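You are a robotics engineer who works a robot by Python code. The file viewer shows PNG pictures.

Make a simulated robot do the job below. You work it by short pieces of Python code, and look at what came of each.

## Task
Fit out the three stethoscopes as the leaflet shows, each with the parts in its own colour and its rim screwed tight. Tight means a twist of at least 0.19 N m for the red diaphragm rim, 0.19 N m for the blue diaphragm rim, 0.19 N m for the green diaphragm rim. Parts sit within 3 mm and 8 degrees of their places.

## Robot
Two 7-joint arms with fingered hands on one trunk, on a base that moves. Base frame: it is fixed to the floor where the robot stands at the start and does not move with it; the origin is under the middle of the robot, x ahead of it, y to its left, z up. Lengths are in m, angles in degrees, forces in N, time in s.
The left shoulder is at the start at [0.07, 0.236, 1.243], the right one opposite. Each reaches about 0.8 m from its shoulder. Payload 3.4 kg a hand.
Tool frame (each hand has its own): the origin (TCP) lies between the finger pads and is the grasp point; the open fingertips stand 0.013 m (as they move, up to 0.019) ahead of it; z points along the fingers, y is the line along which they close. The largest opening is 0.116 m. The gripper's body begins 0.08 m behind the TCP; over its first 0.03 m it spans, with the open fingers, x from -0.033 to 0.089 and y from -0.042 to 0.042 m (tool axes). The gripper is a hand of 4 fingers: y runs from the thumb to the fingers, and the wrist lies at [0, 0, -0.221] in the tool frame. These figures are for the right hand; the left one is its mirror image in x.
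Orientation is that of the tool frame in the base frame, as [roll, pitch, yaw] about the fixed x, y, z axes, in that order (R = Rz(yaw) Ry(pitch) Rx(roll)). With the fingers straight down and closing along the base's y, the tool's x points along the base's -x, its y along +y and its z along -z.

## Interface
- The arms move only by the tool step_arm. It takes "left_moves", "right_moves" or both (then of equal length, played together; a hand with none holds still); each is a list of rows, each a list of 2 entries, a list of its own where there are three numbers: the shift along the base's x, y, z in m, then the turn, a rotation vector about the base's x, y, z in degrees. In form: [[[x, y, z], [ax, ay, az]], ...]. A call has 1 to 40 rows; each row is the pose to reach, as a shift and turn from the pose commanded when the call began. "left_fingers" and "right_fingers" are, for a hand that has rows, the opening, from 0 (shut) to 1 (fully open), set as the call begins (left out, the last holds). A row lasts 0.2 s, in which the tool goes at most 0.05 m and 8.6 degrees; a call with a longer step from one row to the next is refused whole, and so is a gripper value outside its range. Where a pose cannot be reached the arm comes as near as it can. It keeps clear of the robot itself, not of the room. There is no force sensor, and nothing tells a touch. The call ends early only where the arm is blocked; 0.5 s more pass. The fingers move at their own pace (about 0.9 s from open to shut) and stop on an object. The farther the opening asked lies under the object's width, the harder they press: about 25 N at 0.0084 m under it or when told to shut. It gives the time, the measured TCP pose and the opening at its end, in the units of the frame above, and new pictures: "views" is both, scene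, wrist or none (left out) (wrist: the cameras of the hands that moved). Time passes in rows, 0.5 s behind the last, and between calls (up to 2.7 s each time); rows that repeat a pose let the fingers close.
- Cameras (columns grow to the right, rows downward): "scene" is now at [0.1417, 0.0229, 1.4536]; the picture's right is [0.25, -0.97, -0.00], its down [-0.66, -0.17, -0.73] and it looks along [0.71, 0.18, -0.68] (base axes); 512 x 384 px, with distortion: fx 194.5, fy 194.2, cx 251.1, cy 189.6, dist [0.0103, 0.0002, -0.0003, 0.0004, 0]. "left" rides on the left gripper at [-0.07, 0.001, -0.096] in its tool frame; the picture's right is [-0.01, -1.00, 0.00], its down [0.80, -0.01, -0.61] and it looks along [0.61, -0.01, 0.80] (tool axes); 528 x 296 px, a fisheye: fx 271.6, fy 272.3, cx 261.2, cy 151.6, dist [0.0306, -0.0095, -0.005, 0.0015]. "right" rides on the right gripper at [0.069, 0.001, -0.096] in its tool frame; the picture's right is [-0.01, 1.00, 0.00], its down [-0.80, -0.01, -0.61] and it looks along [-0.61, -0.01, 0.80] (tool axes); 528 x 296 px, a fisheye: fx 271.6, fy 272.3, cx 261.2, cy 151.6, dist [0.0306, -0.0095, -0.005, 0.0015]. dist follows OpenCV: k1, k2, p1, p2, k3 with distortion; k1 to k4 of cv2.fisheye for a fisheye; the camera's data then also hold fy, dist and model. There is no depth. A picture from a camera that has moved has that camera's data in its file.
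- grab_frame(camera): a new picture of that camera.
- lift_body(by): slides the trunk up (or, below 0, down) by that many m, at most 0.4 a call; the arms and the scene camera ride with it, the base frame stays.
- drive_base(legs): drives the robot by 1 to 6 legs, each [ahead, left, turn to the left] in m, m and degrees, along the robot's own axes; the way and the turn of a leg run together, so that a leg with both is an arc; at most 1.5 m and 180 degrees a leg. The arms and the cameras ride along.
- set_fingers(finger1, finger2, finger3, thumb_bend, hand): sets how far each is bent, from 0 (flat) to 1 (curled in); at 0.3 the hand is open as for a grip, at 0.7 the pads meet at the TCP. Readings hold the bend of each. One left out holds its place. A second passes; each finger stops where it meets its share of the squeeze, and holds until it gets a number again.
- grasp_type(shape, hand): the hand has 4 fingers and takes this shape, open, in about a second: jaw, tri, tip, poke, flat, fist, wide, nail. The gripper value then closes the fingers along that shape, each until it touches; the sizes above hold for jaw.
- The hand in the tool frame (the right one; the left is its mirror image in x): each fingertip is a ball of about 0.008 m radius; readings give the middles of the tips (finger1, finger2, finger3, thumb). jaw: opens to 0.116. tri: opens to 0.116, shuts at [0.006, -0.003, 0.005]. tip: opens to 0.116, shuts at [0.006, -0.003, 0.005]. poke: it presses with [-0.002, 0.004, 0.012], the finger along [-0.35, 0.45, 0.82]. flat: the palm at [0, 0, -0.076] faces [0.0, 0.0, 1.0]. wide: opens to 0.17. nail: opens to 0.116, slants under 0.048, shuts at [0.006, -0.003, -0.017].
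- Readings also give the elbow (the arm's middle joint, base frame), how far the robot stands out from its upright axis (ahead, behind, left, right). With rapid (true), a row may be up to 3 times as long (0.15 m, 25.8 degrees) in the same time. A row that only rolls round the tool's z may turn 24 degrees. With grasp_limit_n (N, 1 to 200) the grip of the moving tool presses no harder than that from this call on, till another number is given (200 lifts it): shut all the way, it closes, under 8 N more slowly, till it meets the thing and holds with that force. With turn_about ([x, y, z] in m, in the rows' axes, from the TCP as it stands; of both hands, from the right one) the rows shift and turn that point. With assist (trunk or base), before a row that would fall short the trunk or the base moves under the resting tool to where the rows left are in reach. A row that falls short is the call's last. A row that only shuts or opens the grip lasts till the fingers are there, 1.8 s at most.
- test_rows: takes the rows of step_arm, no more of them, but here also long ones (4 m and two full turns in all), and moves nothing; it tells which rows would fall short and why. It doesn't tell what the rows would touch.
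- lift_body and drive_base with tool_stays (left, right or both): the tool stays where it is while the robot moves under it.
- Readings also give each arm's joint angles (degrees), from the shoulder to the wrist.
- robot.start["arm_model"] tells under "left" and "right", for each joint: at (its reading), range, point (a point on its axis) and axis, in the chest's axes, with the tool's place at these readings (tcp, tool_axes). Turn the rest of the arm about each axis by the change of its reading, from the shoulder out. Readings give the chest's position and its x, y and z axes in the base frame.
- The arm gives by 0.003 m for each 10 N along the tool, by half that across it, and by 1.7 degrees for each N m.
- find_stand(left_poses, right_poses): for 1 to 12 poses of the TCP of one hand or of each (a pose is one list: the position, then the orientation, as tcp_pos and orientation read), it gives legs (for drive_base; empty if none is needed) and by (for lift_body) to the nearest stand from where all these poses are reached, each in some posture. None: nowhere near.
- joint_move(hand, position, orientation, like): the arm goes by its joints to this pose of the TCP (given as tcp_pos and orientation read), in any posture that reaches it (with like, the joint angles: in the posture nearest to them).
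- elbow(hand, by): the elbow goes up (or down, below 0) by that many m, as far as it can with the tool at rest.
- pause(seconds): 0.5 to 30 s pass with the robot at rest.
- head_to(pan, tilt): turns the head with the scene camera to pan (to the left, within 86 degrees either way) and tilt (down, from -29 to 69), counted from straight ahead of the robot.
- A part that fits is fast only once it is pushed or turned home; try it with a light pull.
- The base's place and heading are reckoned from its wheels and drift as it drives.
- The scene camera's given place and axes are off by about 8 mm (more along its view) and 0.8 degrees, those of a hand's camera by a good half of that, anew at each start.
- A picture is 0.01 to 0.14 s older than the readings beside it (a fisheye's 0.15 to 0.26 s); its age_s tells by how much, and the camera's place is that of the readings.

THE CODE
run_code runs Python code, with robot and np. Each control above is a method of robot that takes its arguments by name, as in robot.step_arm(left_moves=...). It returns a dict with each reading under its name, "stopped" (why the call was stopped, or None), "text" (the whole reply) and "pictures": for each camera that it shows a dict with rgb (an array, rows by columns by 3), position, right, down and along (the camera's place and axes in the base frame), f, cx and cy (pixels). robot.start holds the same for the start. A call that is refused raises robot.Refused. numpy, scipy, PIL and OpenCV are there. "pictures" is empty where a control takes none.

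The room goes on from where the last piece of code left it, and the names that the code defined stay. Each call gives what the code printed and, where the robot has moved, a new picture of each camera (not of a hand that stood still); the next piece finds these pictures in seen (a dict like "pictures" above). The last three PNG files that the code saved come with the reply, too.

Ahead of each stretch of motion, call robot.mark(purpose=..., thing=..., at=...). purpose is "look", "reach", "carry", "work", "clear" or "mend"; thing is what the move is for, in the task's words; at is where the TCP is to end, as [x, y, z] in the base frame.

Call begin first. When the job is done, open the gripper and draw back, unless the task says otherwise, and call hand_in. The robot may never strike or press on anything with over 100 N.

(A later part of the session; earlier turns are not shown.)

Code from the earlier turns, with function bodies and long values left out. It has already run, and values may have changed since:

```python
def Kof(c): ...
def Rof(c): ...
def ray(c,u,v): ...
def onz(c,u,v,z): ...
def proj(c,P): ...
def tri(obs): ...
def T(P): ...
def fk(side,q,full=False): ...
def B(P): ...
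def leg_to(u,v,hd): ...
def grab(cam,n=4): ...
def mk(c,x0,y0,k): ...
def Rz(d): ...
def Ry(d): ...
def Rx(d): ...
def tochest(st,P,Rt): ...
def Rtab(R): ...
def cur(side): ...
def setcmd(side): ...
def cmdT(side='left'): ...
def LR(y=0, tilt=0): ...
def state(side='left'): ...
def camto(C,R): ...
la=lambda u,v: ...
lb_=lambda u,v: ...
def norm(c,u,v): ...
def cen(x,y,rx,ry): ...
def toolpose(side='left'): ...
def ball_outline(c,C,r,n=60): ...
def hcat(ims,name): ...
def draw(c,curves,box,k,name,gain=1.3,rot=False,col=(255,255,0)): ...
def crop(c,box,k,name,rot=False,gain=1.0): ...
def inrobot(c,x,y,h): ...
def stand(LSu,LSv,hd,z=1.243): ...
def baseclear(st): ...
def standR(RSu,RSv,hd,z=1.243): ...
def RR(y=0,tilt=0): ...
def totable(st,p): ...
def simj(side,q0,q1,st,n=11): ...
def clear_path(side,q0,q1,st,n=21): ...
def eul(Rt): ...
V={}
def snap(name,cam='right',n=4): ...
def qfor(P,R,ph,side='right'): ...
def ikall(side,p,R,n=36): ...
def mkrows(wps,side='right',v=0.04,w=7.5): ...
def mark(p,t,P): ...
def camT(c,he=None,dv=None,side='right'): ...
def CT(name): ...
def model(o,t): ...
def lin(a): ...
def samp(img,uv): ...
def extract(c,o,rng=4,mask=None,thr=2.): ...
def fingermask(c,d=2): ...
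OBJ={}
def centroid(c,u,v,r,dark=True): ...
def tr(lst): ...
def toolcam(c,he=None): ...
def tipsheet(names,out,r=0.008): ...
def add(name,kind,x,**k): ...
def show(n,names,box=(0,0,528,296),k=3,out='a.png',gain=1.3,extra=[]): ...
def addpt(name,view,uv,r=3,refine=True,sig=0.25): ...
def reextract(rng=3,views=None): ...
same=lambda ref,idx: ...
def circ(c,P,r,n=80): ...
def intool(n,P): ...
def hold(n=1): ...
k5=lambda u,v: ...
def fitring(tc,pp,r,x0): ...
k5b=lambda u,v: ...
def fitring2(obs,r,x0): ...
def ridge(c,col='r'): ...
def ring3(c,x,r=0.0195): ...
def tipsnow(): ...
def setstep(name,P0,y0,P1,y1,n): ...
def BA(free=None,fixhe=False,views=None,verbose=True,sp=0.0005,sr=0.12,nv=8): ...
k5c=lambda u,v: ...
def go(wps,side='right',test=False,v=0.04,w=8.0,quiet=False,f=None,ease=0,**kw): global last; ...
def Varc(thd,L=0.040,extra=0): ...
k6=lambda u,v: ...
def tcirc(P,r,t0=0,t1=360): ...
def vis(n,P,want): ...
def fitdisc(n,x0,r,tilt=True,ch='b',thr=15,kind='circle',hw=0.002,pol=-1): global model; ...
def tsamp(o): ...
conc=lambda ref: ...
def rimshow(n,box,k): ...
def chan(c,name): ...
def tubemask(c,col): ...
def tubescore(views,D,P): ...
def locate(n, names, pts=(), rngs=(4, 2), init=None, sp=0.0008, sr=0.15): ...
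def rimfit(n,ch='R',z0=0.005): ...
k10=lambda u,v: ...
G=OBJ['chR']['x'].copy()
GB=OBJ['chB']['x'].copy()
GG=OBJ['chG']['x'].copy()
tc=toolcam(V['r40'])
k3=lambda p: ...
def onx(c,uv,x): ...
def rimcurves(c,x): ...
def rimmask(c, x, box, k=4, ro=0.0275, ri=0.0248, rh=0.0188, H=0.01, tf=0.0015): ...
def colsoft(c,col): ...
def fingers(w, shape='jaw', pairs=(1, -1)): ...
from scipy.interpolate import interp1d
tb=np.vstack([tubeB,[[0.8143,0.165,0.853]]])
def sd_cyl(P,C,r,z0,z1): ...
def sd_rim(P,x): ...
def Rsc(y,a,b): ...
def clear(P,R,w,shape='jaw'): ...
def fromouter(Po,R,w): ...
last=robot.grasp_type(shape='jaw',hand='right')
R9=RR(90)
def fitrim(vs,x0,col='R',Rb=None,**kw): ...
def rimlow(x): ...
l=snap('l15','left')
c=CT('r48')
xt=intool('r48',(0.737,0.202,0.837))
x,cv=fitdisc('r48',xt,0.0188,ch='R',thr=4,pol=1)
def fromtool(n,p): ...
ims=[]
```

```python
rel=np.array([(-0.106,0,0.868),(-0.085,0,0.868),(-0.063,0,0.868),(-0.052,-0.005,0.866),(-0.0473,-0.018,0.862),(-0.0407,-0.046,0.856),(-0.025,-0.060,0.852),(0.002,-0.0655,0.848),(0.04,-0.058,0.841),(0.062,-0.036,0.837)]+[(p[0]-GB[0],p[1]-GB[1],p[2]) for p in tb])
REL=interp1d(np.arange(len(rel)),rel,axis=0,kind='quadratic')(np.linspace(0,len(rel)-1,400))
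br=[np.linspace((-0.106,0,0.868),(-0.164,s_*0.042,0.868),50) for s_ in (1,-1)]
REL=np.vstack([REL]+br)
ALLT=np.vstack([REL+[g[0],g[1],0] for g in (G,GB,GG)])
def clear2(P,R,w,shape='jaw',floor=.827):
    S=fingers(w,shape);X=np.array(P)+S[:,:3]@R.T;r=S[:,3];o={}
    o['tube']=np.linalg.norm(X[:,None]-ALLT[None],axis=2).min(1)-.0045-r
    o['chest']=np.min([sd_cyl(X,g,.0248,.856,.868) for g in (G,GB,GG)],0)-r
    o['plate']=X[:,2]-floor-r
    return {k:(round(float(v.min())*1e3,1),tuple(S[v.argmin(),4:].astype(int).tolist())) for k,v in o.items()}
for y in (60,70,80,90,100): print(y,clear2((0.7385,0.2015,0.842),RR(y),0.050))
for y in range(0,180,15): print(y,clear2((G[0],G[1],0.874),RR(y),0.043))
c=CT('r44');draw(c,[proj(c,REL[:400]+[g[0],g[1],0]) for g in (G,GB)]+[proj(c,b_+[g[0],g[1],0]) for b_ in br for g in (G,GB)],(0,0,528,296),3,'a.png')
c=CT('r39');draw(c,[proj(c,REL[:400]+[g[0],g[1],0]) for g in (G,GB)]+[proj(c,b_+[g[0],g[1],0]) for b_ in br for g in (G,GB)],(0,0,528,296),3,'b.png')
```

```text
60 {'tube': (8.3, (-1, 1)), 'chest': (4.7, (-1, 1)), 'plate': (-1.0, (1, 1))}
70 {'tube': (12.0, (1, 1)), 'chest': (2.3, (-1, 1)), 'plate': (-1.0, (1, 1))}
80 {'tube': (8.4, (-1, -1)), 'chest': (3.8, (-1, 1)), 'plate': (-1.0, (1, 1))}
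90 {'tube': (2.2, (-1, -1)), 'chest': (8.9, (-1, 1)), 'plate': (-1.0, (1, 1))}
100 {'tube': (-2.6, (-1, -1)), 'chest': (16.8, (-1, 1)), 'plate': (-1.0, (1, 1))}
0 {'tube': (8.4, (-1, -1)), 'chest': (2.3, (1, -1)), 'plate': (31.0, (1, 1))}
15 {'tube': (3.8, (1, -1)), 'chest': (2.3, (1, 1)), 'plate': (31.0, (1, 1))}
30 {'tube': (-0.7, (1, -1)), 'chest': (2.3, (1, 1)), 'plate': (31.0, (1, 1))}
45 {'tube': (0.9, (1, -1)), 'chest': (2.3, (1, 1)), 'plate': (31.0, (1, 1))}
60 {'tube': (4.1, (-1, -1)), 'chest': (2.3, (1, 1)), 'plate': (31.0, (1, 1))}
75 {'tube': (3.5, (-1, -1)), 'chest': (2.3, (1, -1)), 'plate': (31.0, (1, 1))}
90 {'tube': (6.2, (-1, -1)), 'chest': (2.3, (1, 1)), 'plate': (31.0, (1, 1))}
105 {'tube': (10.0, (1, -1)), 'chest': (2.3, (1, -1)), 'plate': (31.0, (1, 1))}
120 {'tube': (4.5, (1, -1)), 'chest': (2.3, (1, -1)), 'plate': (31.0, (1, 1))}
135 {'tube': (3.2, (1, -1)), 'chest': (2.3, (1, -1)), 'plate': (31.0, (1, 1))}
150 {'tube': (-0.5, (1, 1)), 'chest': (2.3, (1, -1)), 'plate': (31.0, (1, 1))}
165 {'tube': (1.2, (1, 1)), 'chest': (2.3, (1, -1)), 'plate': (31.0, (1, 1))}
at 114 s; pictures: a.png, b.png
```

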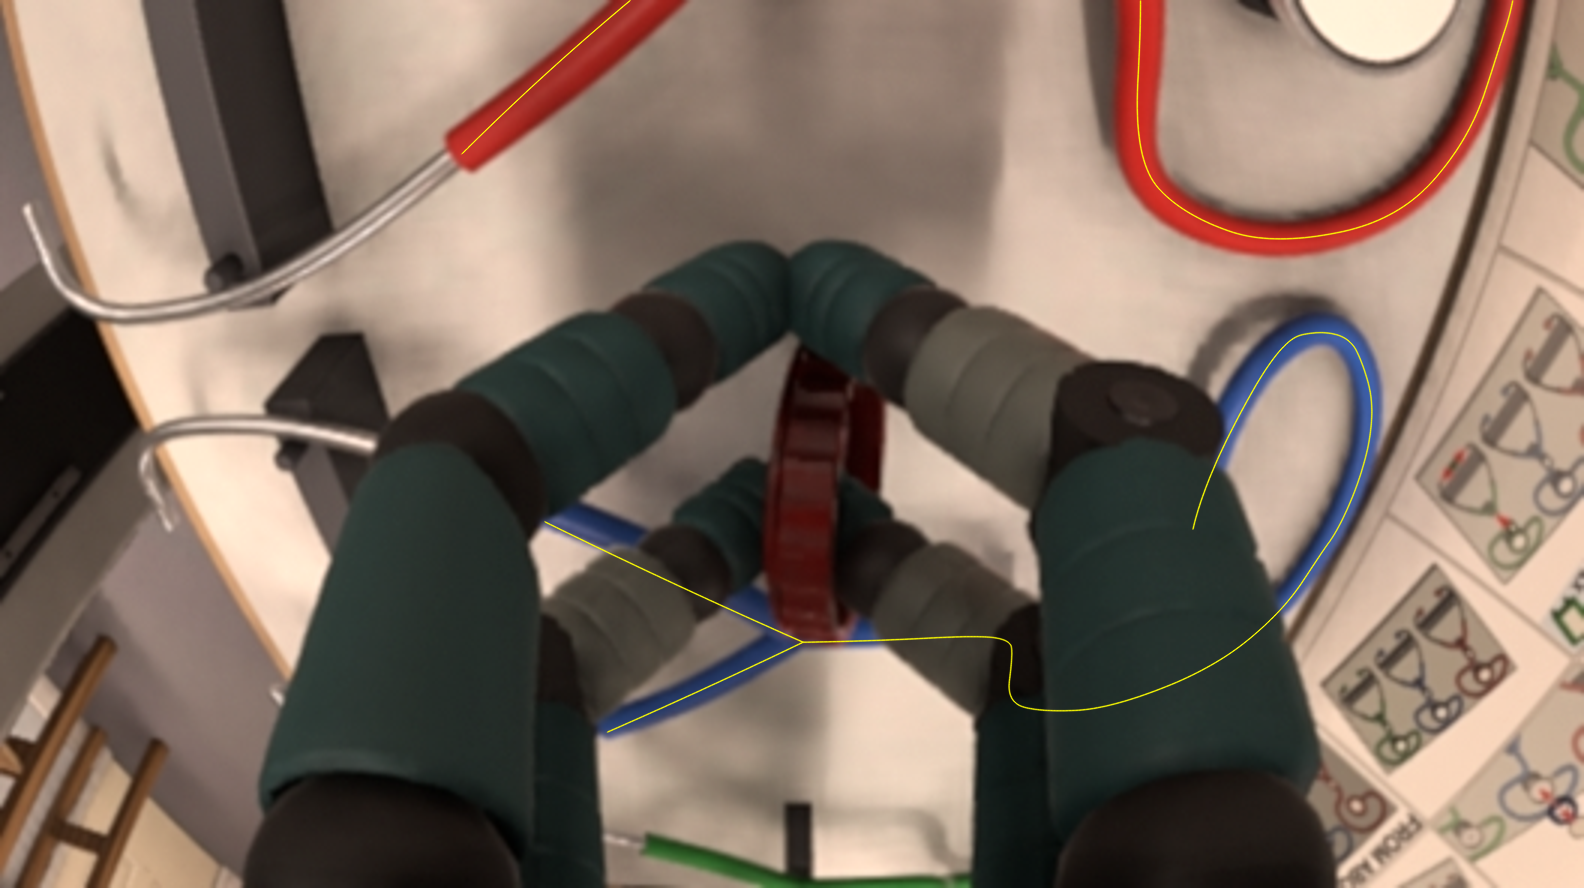

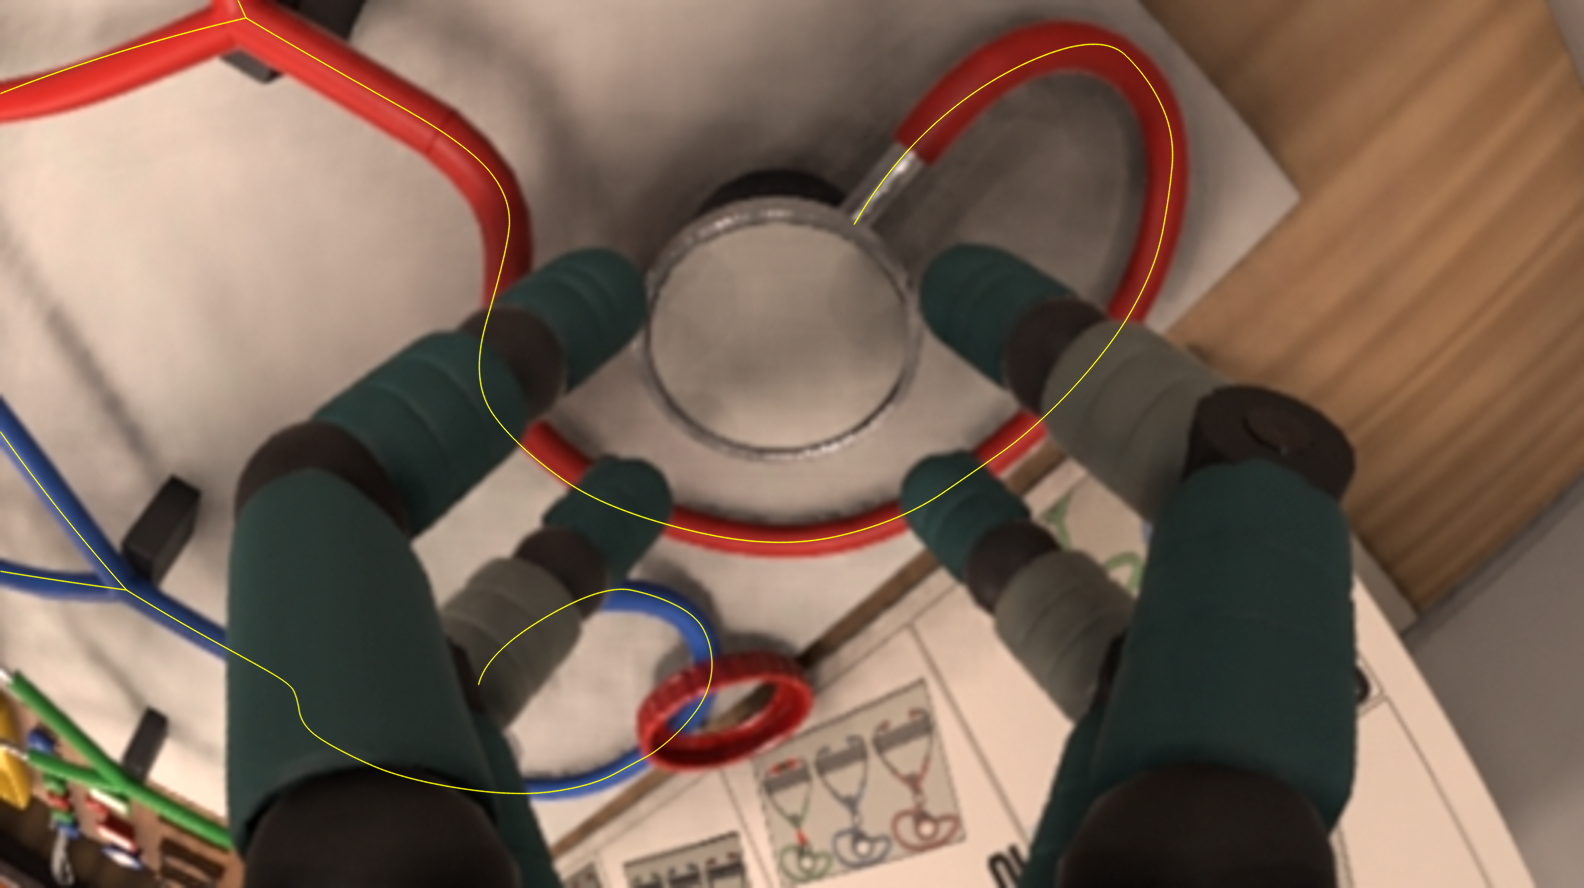

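```python
mark('reach','red diaphragm rim',(0.7385,0.2015,0.8425))
R85=RR(86)
go([((0.753,0.218,0.860),R9,0.008)],quiet=True)
go([((0.7385,0.2015,0.860),R85,0.008),((0.7385,0.2015,0.856),R85,0.004)],f=0.050/0.116,grasp_limit_n=10,ease=2)
c=snap('r49')
xt=intool('r49',(0.7385,0.2015,0.837));print(xt)
x,cv=fitdisc('r49',xt,0.0188,ch='R',thr=4,pol=1,tilt=False);print(fromtool('r49',x[:3]))
x2,cv2_=fitdisc('r49',xt,0.0268,ch='R',thr=4,pol=-1,tilt=False);print(fromtool('r49',x2[:3]))
draw(V['r49'],[cv,cv2_],(150,40,380,220),5,'a.png',gain=1.6)
```

```text
t 116.7 stopped None tcpT [0.7373 0.2022 0.8577] err mm [-1.2  0.7  1.7] rot err [-0.41 -0.07 -0.1 ] w 0.0492 q [41.1, 38.2, -54.0, 93.4, -126.4, 92.9, -100.4] elb [ 0.6347 -0.0849  1.0827] chest [0.2303 0.1087 1.2429]
[-0.0007  0.0014  0.0192]
disc in tool [-0.8  1.8 17. ] tilt [0. 0.] n 47 rms 0.34
[0.7389 0.2014 0.8392]
disc in tool [ 0.8  1.7 14.3] tilt [-0. -0.] n 39 rms 0.15
[0.739  0.203  0.8418]
at 117 s; pictures: scene, right, a.png
```

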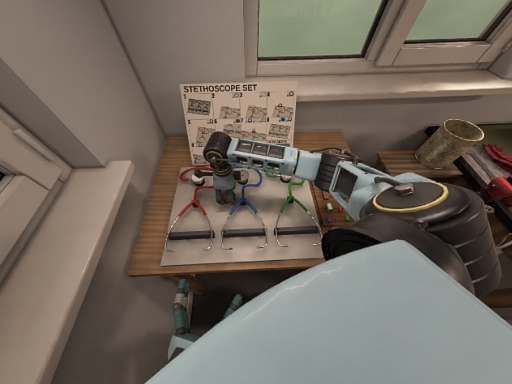

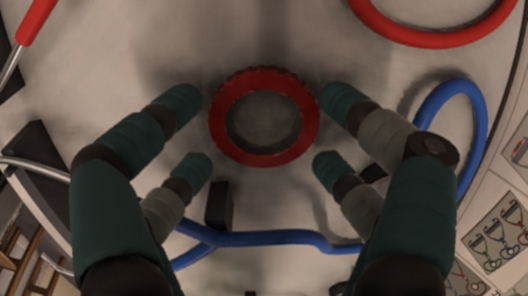

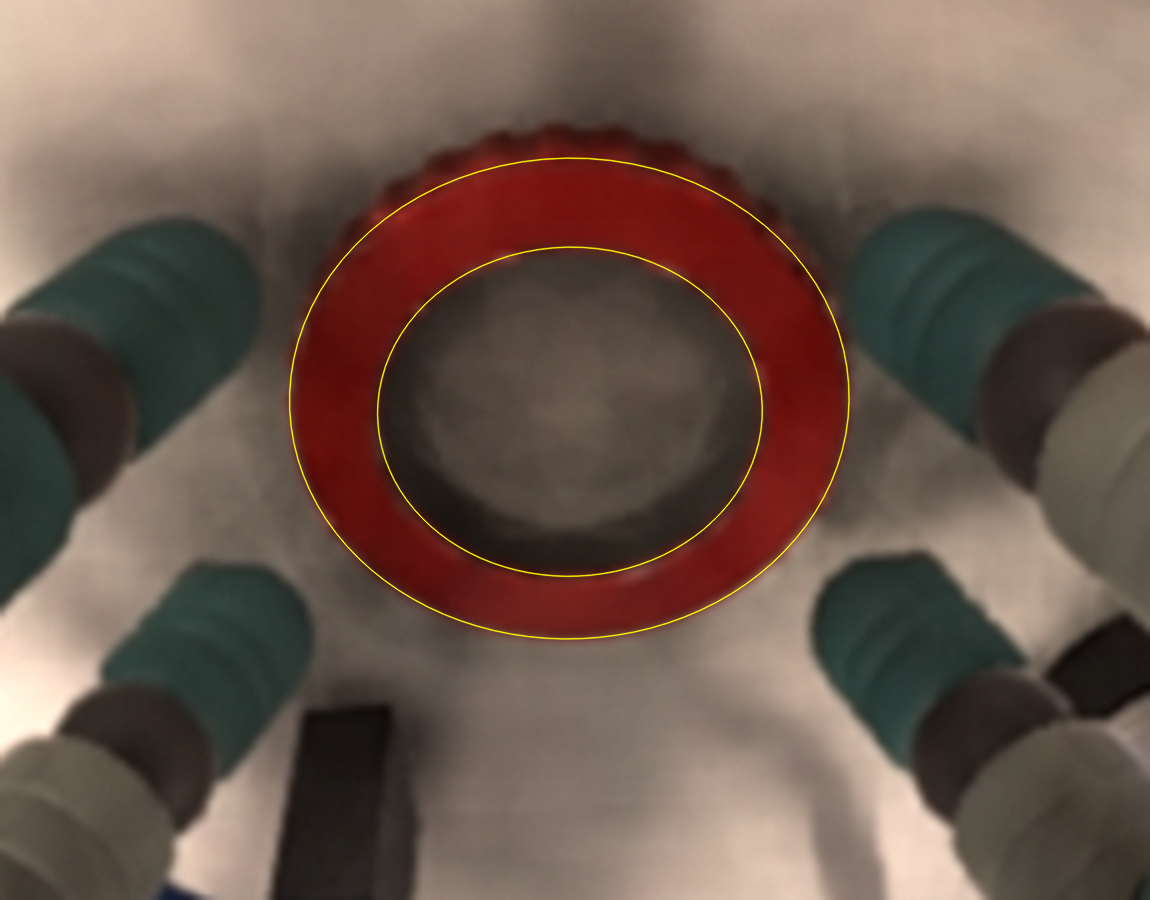

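```python
P=vis('r49',(0.7389,0.2012,0.838),(0,0,0.004));print(P)
go([(P,R85,0.005)],ease=2)
print(last['right_fingertips'])
c=snap('r50')
xt=intool('r50',(0.7389,0.2012,0.838));print(xt)
x,cv=fitdisc('r50',xt,0.0188,ch='R',thr=4,pol=1,tilt=False);print(fromtool('r50',x[:3]))
draw(V['r50'],[cv],(150,40,380,220),5,'a.png',gain=1.8)
l=snap('l16','left');crop(l,(170,30,290,100),9,'b.png',gain=1.5)
```

```text
[0.7402 0.2004 0.8418]
t 117.9 stopped None tcpT [0.7394 0.1997 0.8456] err mm [-0.8 -0.6  3.8] rot err [-0.01 -0.1   0.  ] w 0.0495 q [40.5, 37.9, -54.5, 91.7, -126.9, 90.9, -101.4] elb [ 0.6362 -0.0865  1.0798] chest [0.2303 0.1102 1.2437]
[[0.019, 0.0332, 0.0047], [-0.0185, 0.0328, 0.0046], [-0.0191, -0.0326, 0.0047], [0.0188, -0.0335, 0.005]]
[ 0.0011 -0.0005  0.0076]
disc in tool [0.3 0.3 5.8] tilt [0. 0.] n 45 rms 0.3
[0.7397 0.2004 0.8398]
at 118 s; pictures: scene, right, a.png, b.png
```

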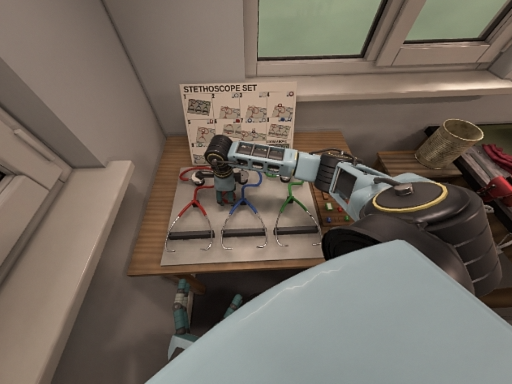

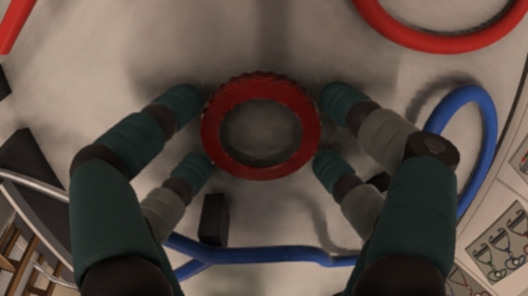

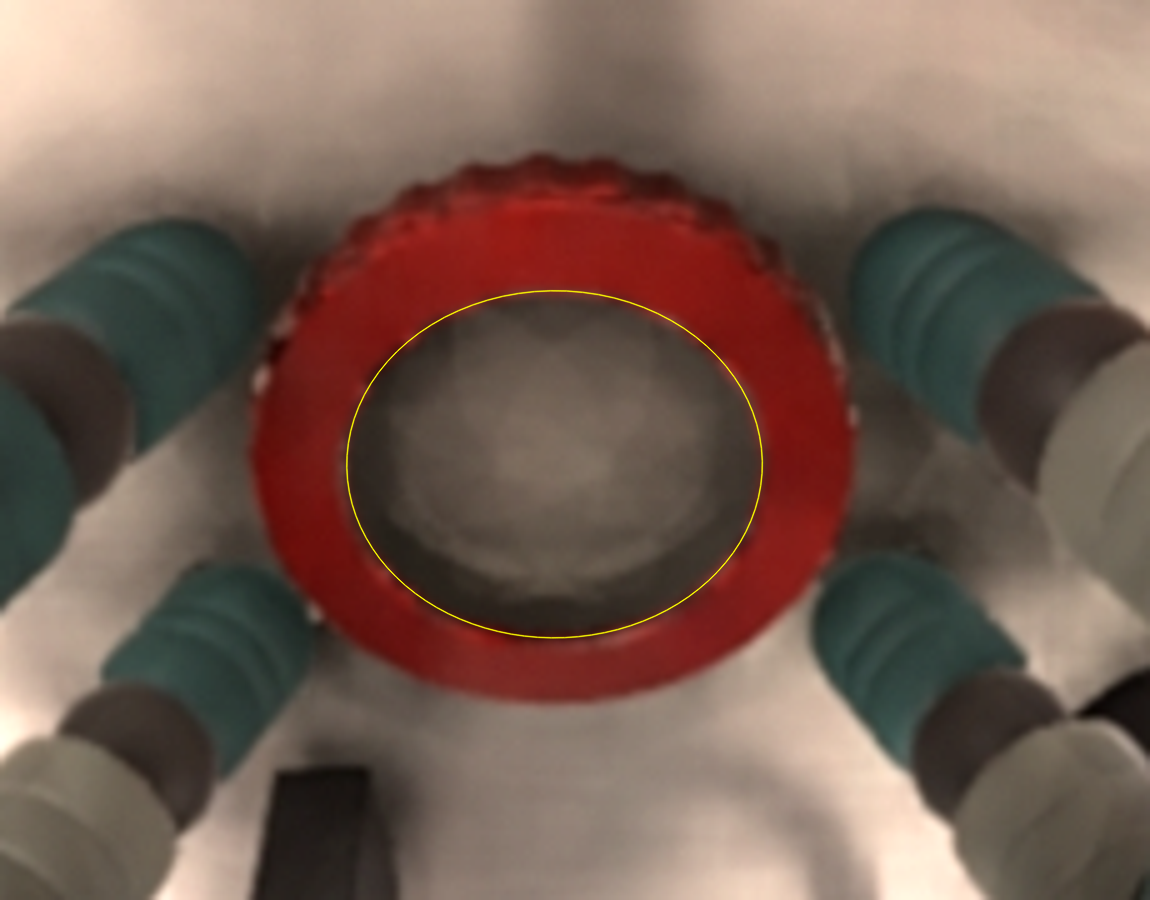

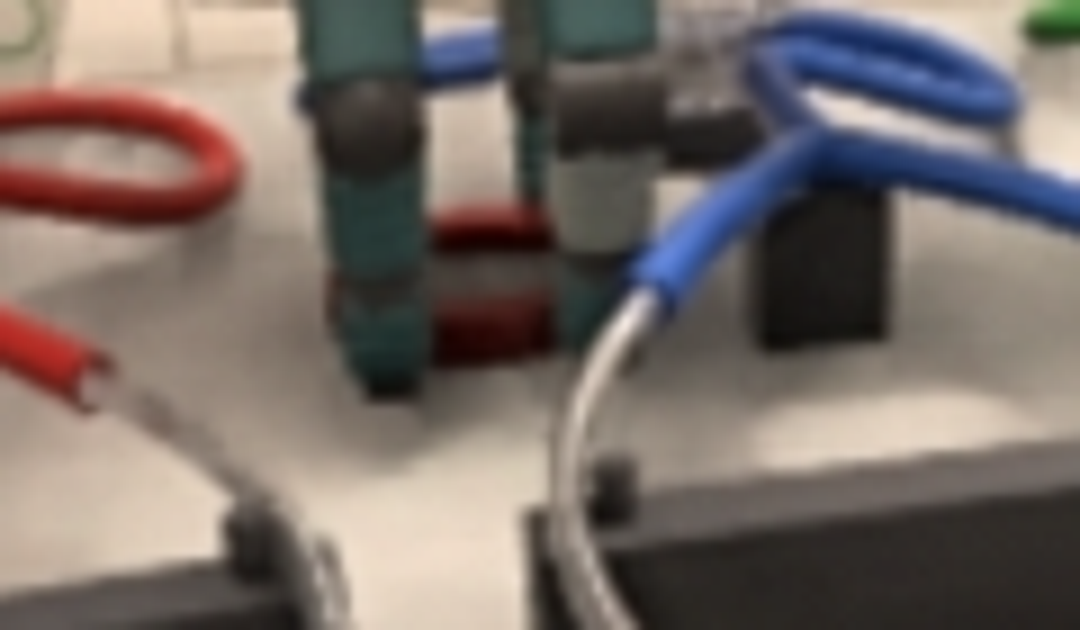

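```python
P=cmdT('right')[0]+[0,0,0.003]
go([(P,R85)],quiet=True)
go(hold(4),f=0.036/0.116,grasp_limit_n=1.2)
print(last['right_fingertips'])
c=snap('r51')
x,cv=fitdisc('r51',[0,0,0.006],0.0188,ch='R',thr=4,pol=1,tilt=False)
draw(V['r51'],[cv]+[ball_outline(tc,t,0.008) for t in V['r51']['tips']],(150,40,380,220),5,'a.png',gain=1.8)
```

```text
t 119.3 stopped None tcpT [0.7399 0.1996 0.8462] err mm [-0.3 -0.8  1.4] rot err [-0.11 -0.09  0.  ] w 0.0433 q [40.6, 38.1, -54.5, 92.0, -126.8, 91.1, -101.3] elb [ 0.6364 -0.0858  1.0799] chest [0.2315 0.1093 1.2429]
[[0.0187, 0.0306, 0.0046], [-0.0196, 0.0299, 0.005], [-0.019, -0.0303, 0.004], [0.0192, -0.0304, 0.0053]]
disc in tool [0.7 0.7 5.7] tilt [0. 0.] n 46 rms 0.39
at 119 s; pictures: scene, right, a.png
```

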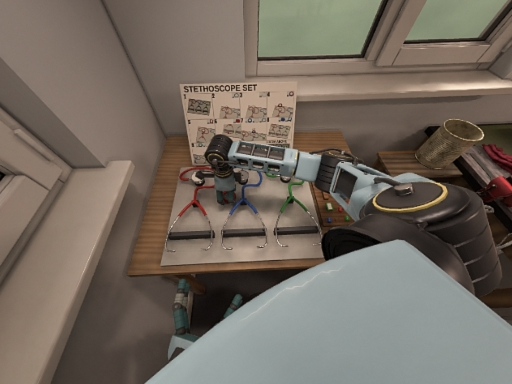

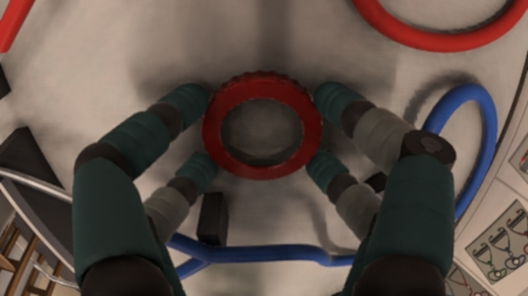

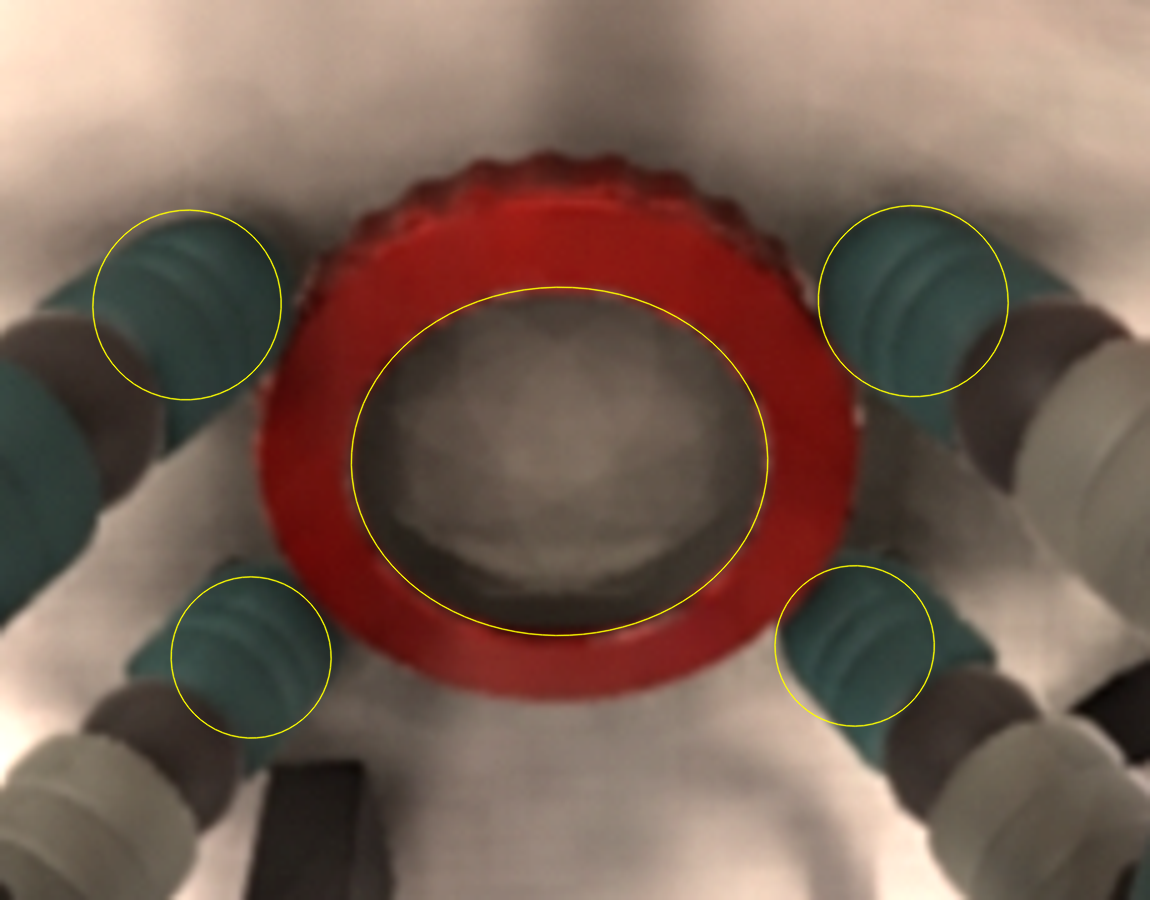

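```python
mark('carry','red diaphragm rim',(G[0],G[1],0.88))
go([((0.7402,0.2004,0.856),R85,0.011),((0.742,0.205,0.880),R85,0.025),((0.752,0.222,0.898),R85,0.028),((0.805,0.298,0.899),R9,0.033),((G[0],G[1],0.892),R9,0.02)],ease=2)
c=snap('r52')
x,cv=fitdisc('r52',[0,0,0.006],0.0188,ch='R',thr=4,pol=1,tilt=True)
c=CT('r52')
draw(V['r52'],[cv,circ(c,(G[0],G[1],0.868),0.0245),circ(c,(G[0],G[1],0.860),0.0245)],(150,20,380,220),5,'a.png',gain=1.4)
l=snap('l17','left');crop(l,(110,10,220,80),10,'b.png',gain=1.3)
```

```text
t 121.8 stopped None tcpT [0.8124 0.3131 0.8925] err mm [-2.   0.8  0.5] rot err [-0.3  0.1 -0.3] w 0.043 q [63.2, 12.8, -58.5, 48.2, -125.6, 89.6, -118.3] elb [0.6479 0.0568 1.1333] chest [0.2325 0.1108 1.2446]
disc in tool [1.4 0.5 4.7] tilt [0.3 1.5] n 48 rms 0.13
at 122 s; pictures: scene, right, a.png, b.png
```

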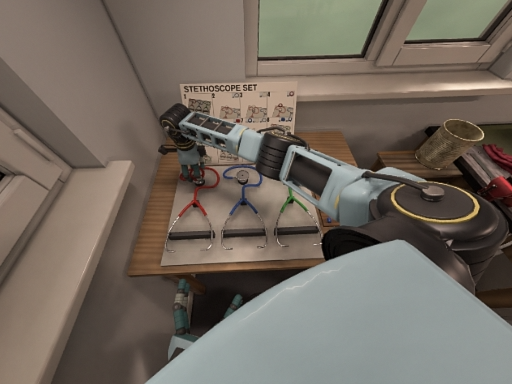

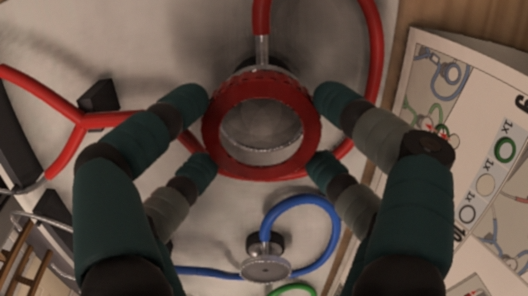

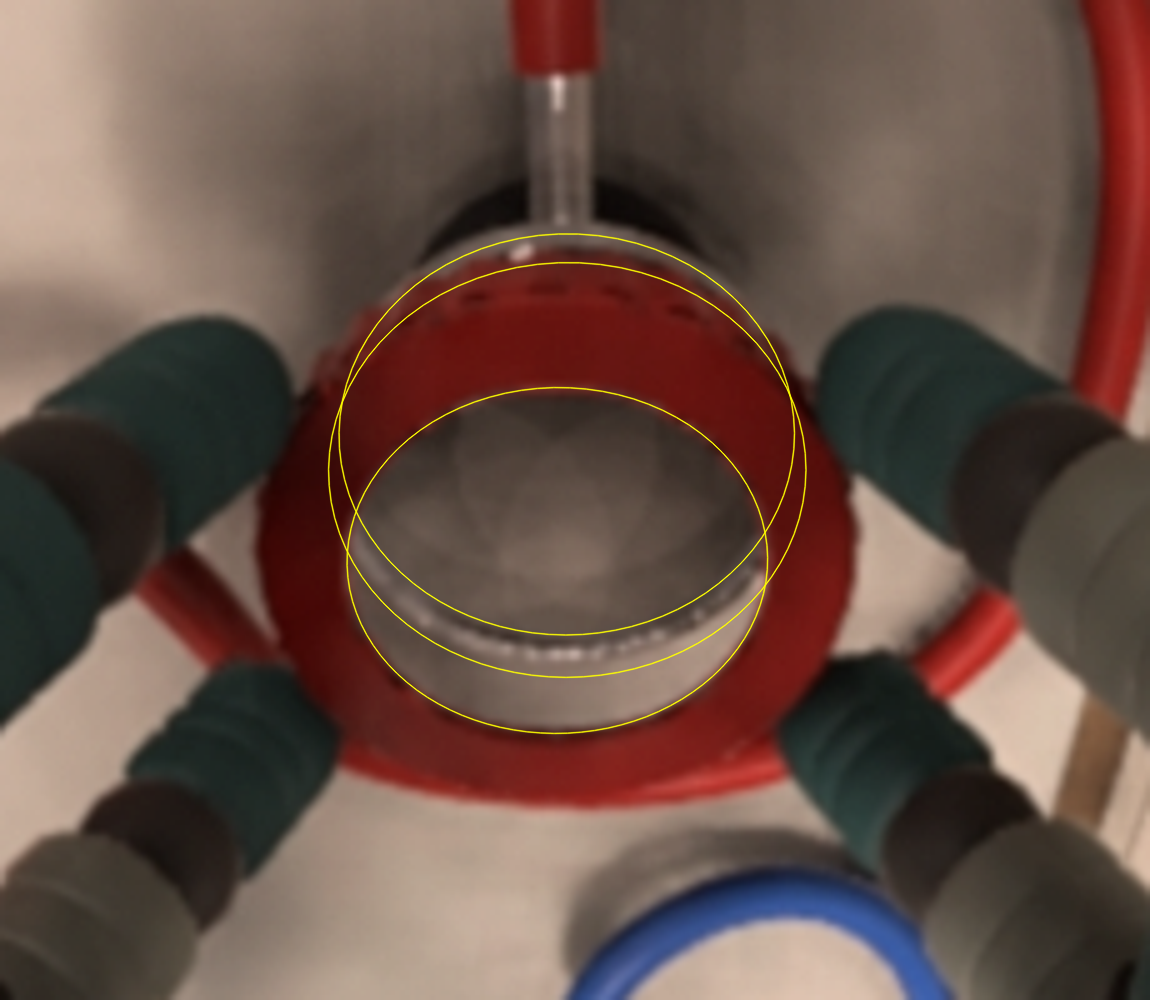

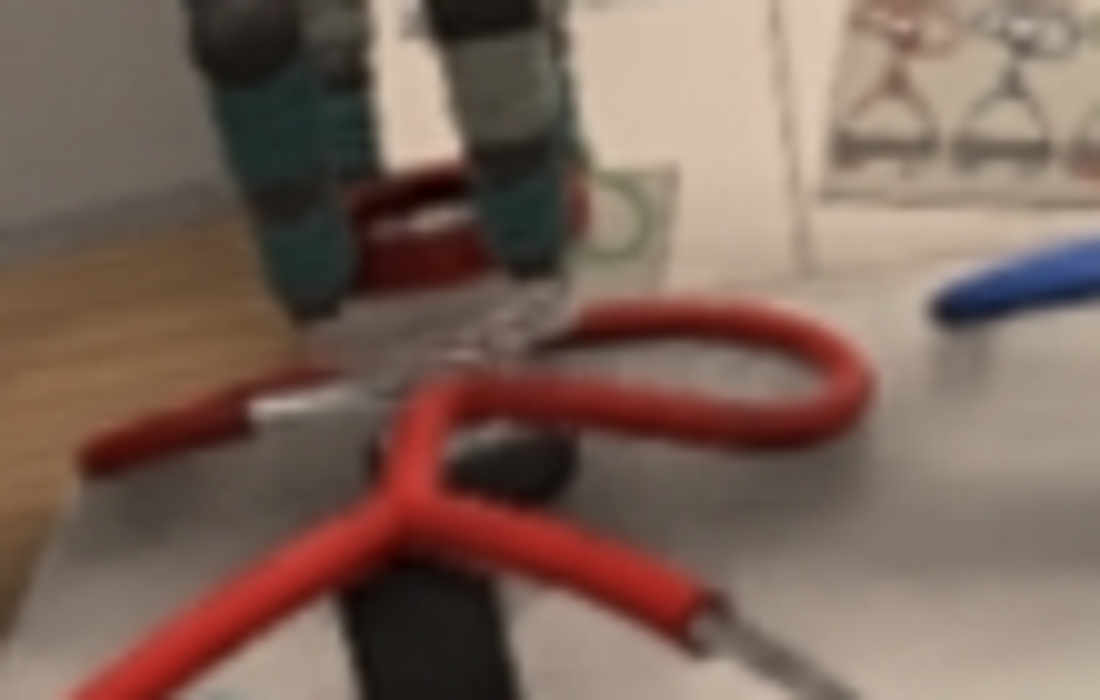

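```python
for k in ['chR','chB','baseR','wallR','lipR','baseR2','wallR2','diaRed']: print(k,OBJ[k])
print([k for k in OBJ if OBJ[k]['kind']=='point'])
show('r52',['chB','baseR2','wallR2','lipR','diaRed'],box=(170,0,360,296),k=4,out='a.png',gain=1.6)
crop(V['r52'],(200,40,330,180),8,'b.png',gain=2.0)
```

```text
chR {'kind': 'point', 'x': array([0.8143, 0.3123, 0.8646])}
chB {'kind': 'point', 'x': array([0.8143, 0.1443, 0.8649])}
baseR {'kind': 'circle', 'x': array([0.8143, 0.3122, 0.8303, 0.0197]), 'ch': 'g', 'pol': 1, 'thr': 4, 'arc': (-42, 42), 'prior': <function <lambda>.<locals>.<lambda> at 0x7f25dbbf72e0>}
wallR {'kind': 'circle', 'x': array([0.8143, 0.3123, 0.8598, 0.0241]), 'ch': 'g', 'pol': -1, 'thr': 4, 'arc': (-22, 22), 'prior': <function <lambda>.<locals>.<lambda> at 0x7f25dbbf7ba0>}
lipR {'kind': 'circle', 'x': array([0.8143, 0.3123, 0.8675, 0.0224]), 'ch': 'g', 'pol': 1, 'thr': 4, 'arc': (-38, 38), 'prior': <function <lambda>.<locals>.<lambda> at 0x7f25dbbf71a0>}
baseR2 {'kind': 'circle', 'x': array([0.8143, 0.3122, 0.8303, 0.0197]), 'ch': 'g', 'pol': 1, 'thr': 4, 'arc': (105, 160), 'prior': <function <lambda>.<locals>.<lambda> at 0x7f25dbb8a0c0>}
wallR2 {'kind': 'circle', 'x': array([0.8143, 0.3123, 0.8598, 0.0241]), 'ch': 'g', 'pol': -1, 'thr': 4, 'arc': (105, 160), 'prior': <function <lambda>.<locals>.<lambda> at 0x7f25dbb8b560>}
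diaRed {'kind': 'circle', 'x': array([0.8142, 0.3126, 0.8674, 0.0218]), 'ch': 'g', 'pol': -1, 'thr': 2, 'prior': <function <lambda> at 0x7f25dbb8a2a0>}
['chG', 'chB', 'chR']
at 122 s; pictures: a.png, b.png
```

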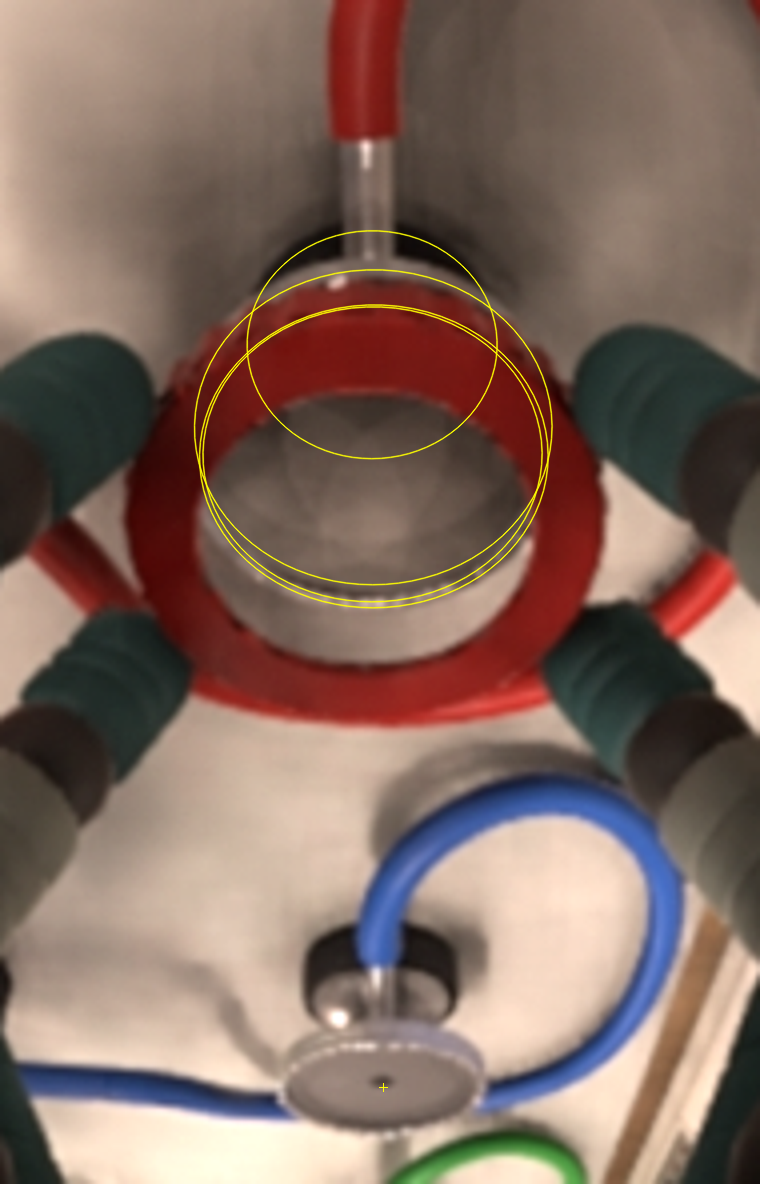

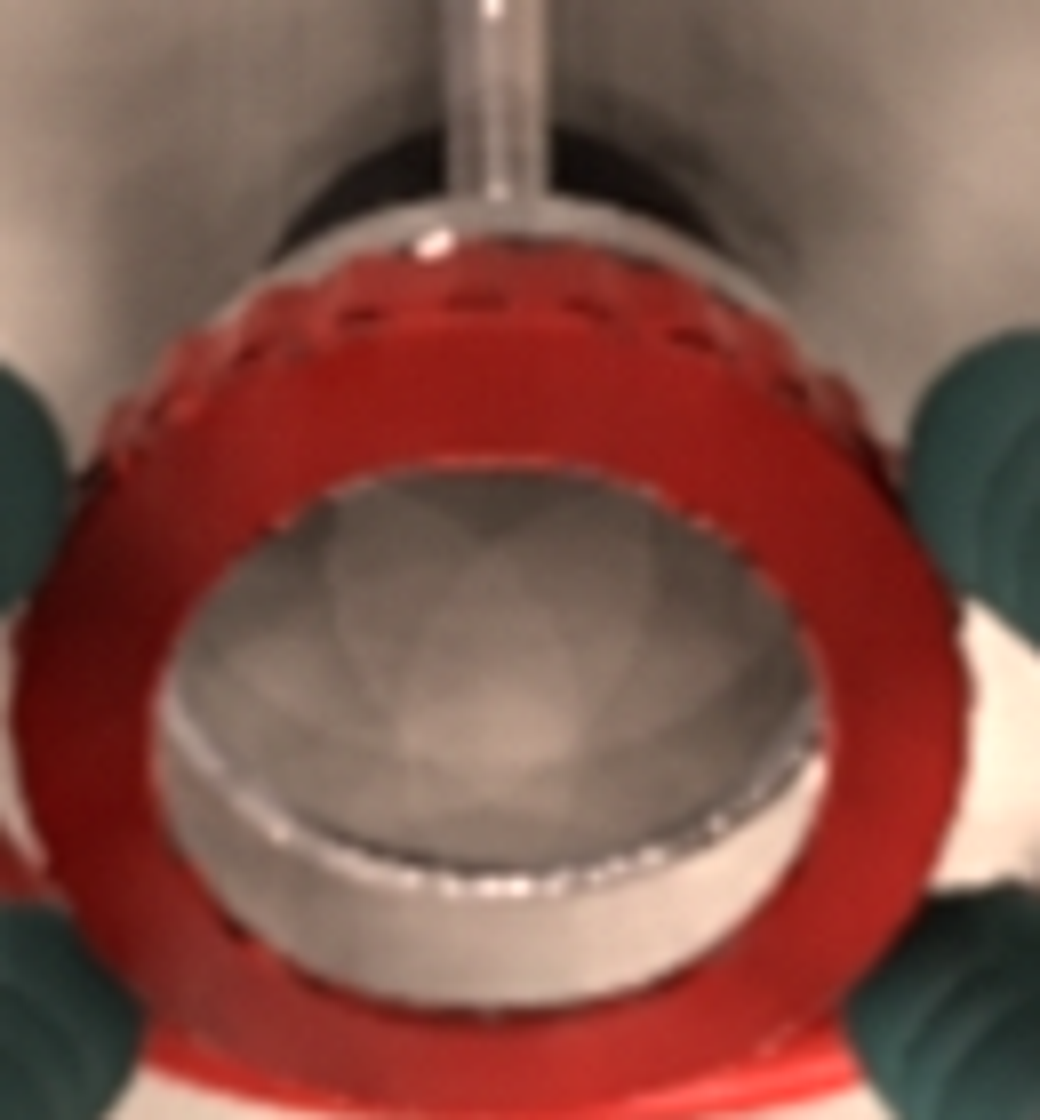

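```python
def chestobjs(tag,g,y):
    for s_,(a0,a1) in (('a',(y-42,y-17)),('b',(y+17,y+42))):
        add(tag+'base'+s_,'circle',[g[0],g[1],0.8303,0.0197],ch='g',pol=1,thr=3,arc=(a0,a1))
    for s_,(a0,a1) in (('a',(y-28,y-9)),('b',(y+9,y+28))):
        add(tag+'wall'+s_,'circle',[g[0],g[1],0.8598,0.0241],ch='g',pol=-1,thr=3,arc=(a0,a1))
    add(tag+'dia','circle',[g[0],g[1],0.8674,0.0218],ch='g',pol=-1,thr=1.5,arc=(y+180-40,y+180+55))
    return [tag+k for k in ('basea','baseb','walla','wallb','dia')]
names=chestobjs('R90',G,90)
uv=centroid(V['r52'],170+383/4-.5,1082/4-.5,2.5);print(uv,proj(CT('r52'),GB))
locate('r52',names,pts=[('chB',np.array(uv))],rngs=(4,2,1.5),sp=0.0015,sr=0.2)
print(intool('r52',(G[0],G[1],0.868)))
show('r52',['chB']+names,box=(170,0,360,296),k=4,out='a.png',gain=1.6)
```

```text
(np.float64(265.08050730631373), np.float64(269.9312563183531)) [[265.252  271.3894]]
r52 dv [ 0.3 -1.4  1.7] [ 0.09 -0.02 -0.03] {'R90basea': 24, 'R90baseb': 24, 'R90walla': 24, 'R90wallb': 24, 'R90dia': 21}
[0.0001 0.0013 0.026 ]
at 122 s; pictures: a.png
```

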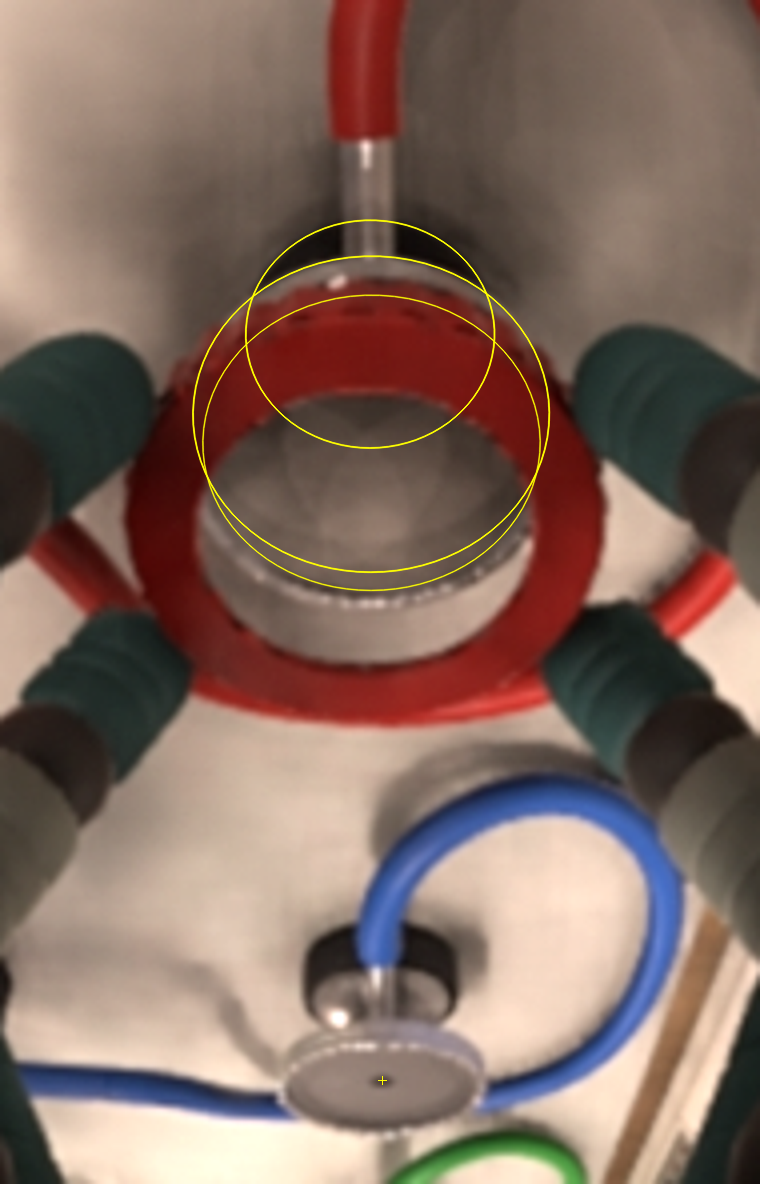

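```python
P=vis('r52',(G[0],G[1],0.868),(0.0006,0.0005,0.0133));print(P)
go([(P+[0,0,0.006],R9,0.007),(P,R9,0.003)],ease=1)
print(last['right_fingertips'])
c=snap('r53')
x,cv=fitdisc('r53',[0,0,0.005],0.0188,ch='R',thr=4,pol=1,tilt=True)
draw(V['r53'],[cv],(150,20,380,220),5,'a.png',gain=1.6)
l=snap('l18','left');crop(l,(110,10,220,80),10,'b.png',gain=1.3)
```

```text
[0.8152 0.3118 0.8793]
t 122.8 stopped None tcpT [0.8132 0.311  0.8795] err mm [-2.  -0.8  0.2] rot err [-0.3  0.1 -0.2] w 0.043 q [62.6, 12.1, -59.0, 46.2, -125.8, 87.8, -119.0] elb [0.6433 0.058  1.1341] chest [0.2325 0.1108 1.2446]
[[0.0187, 0.0306, 0.0046], [-0.0192, 0.0293, 0.0058], [-0.019, -0.0303, 0.004], [0.0192, -0.0304, 0.0053]]
disc in tool [1.5 0.5 4.4] tilt [0.3 1.8] n 48 rms 0.2
at 123 s; pictures: scene, right, a.png, b.png
```

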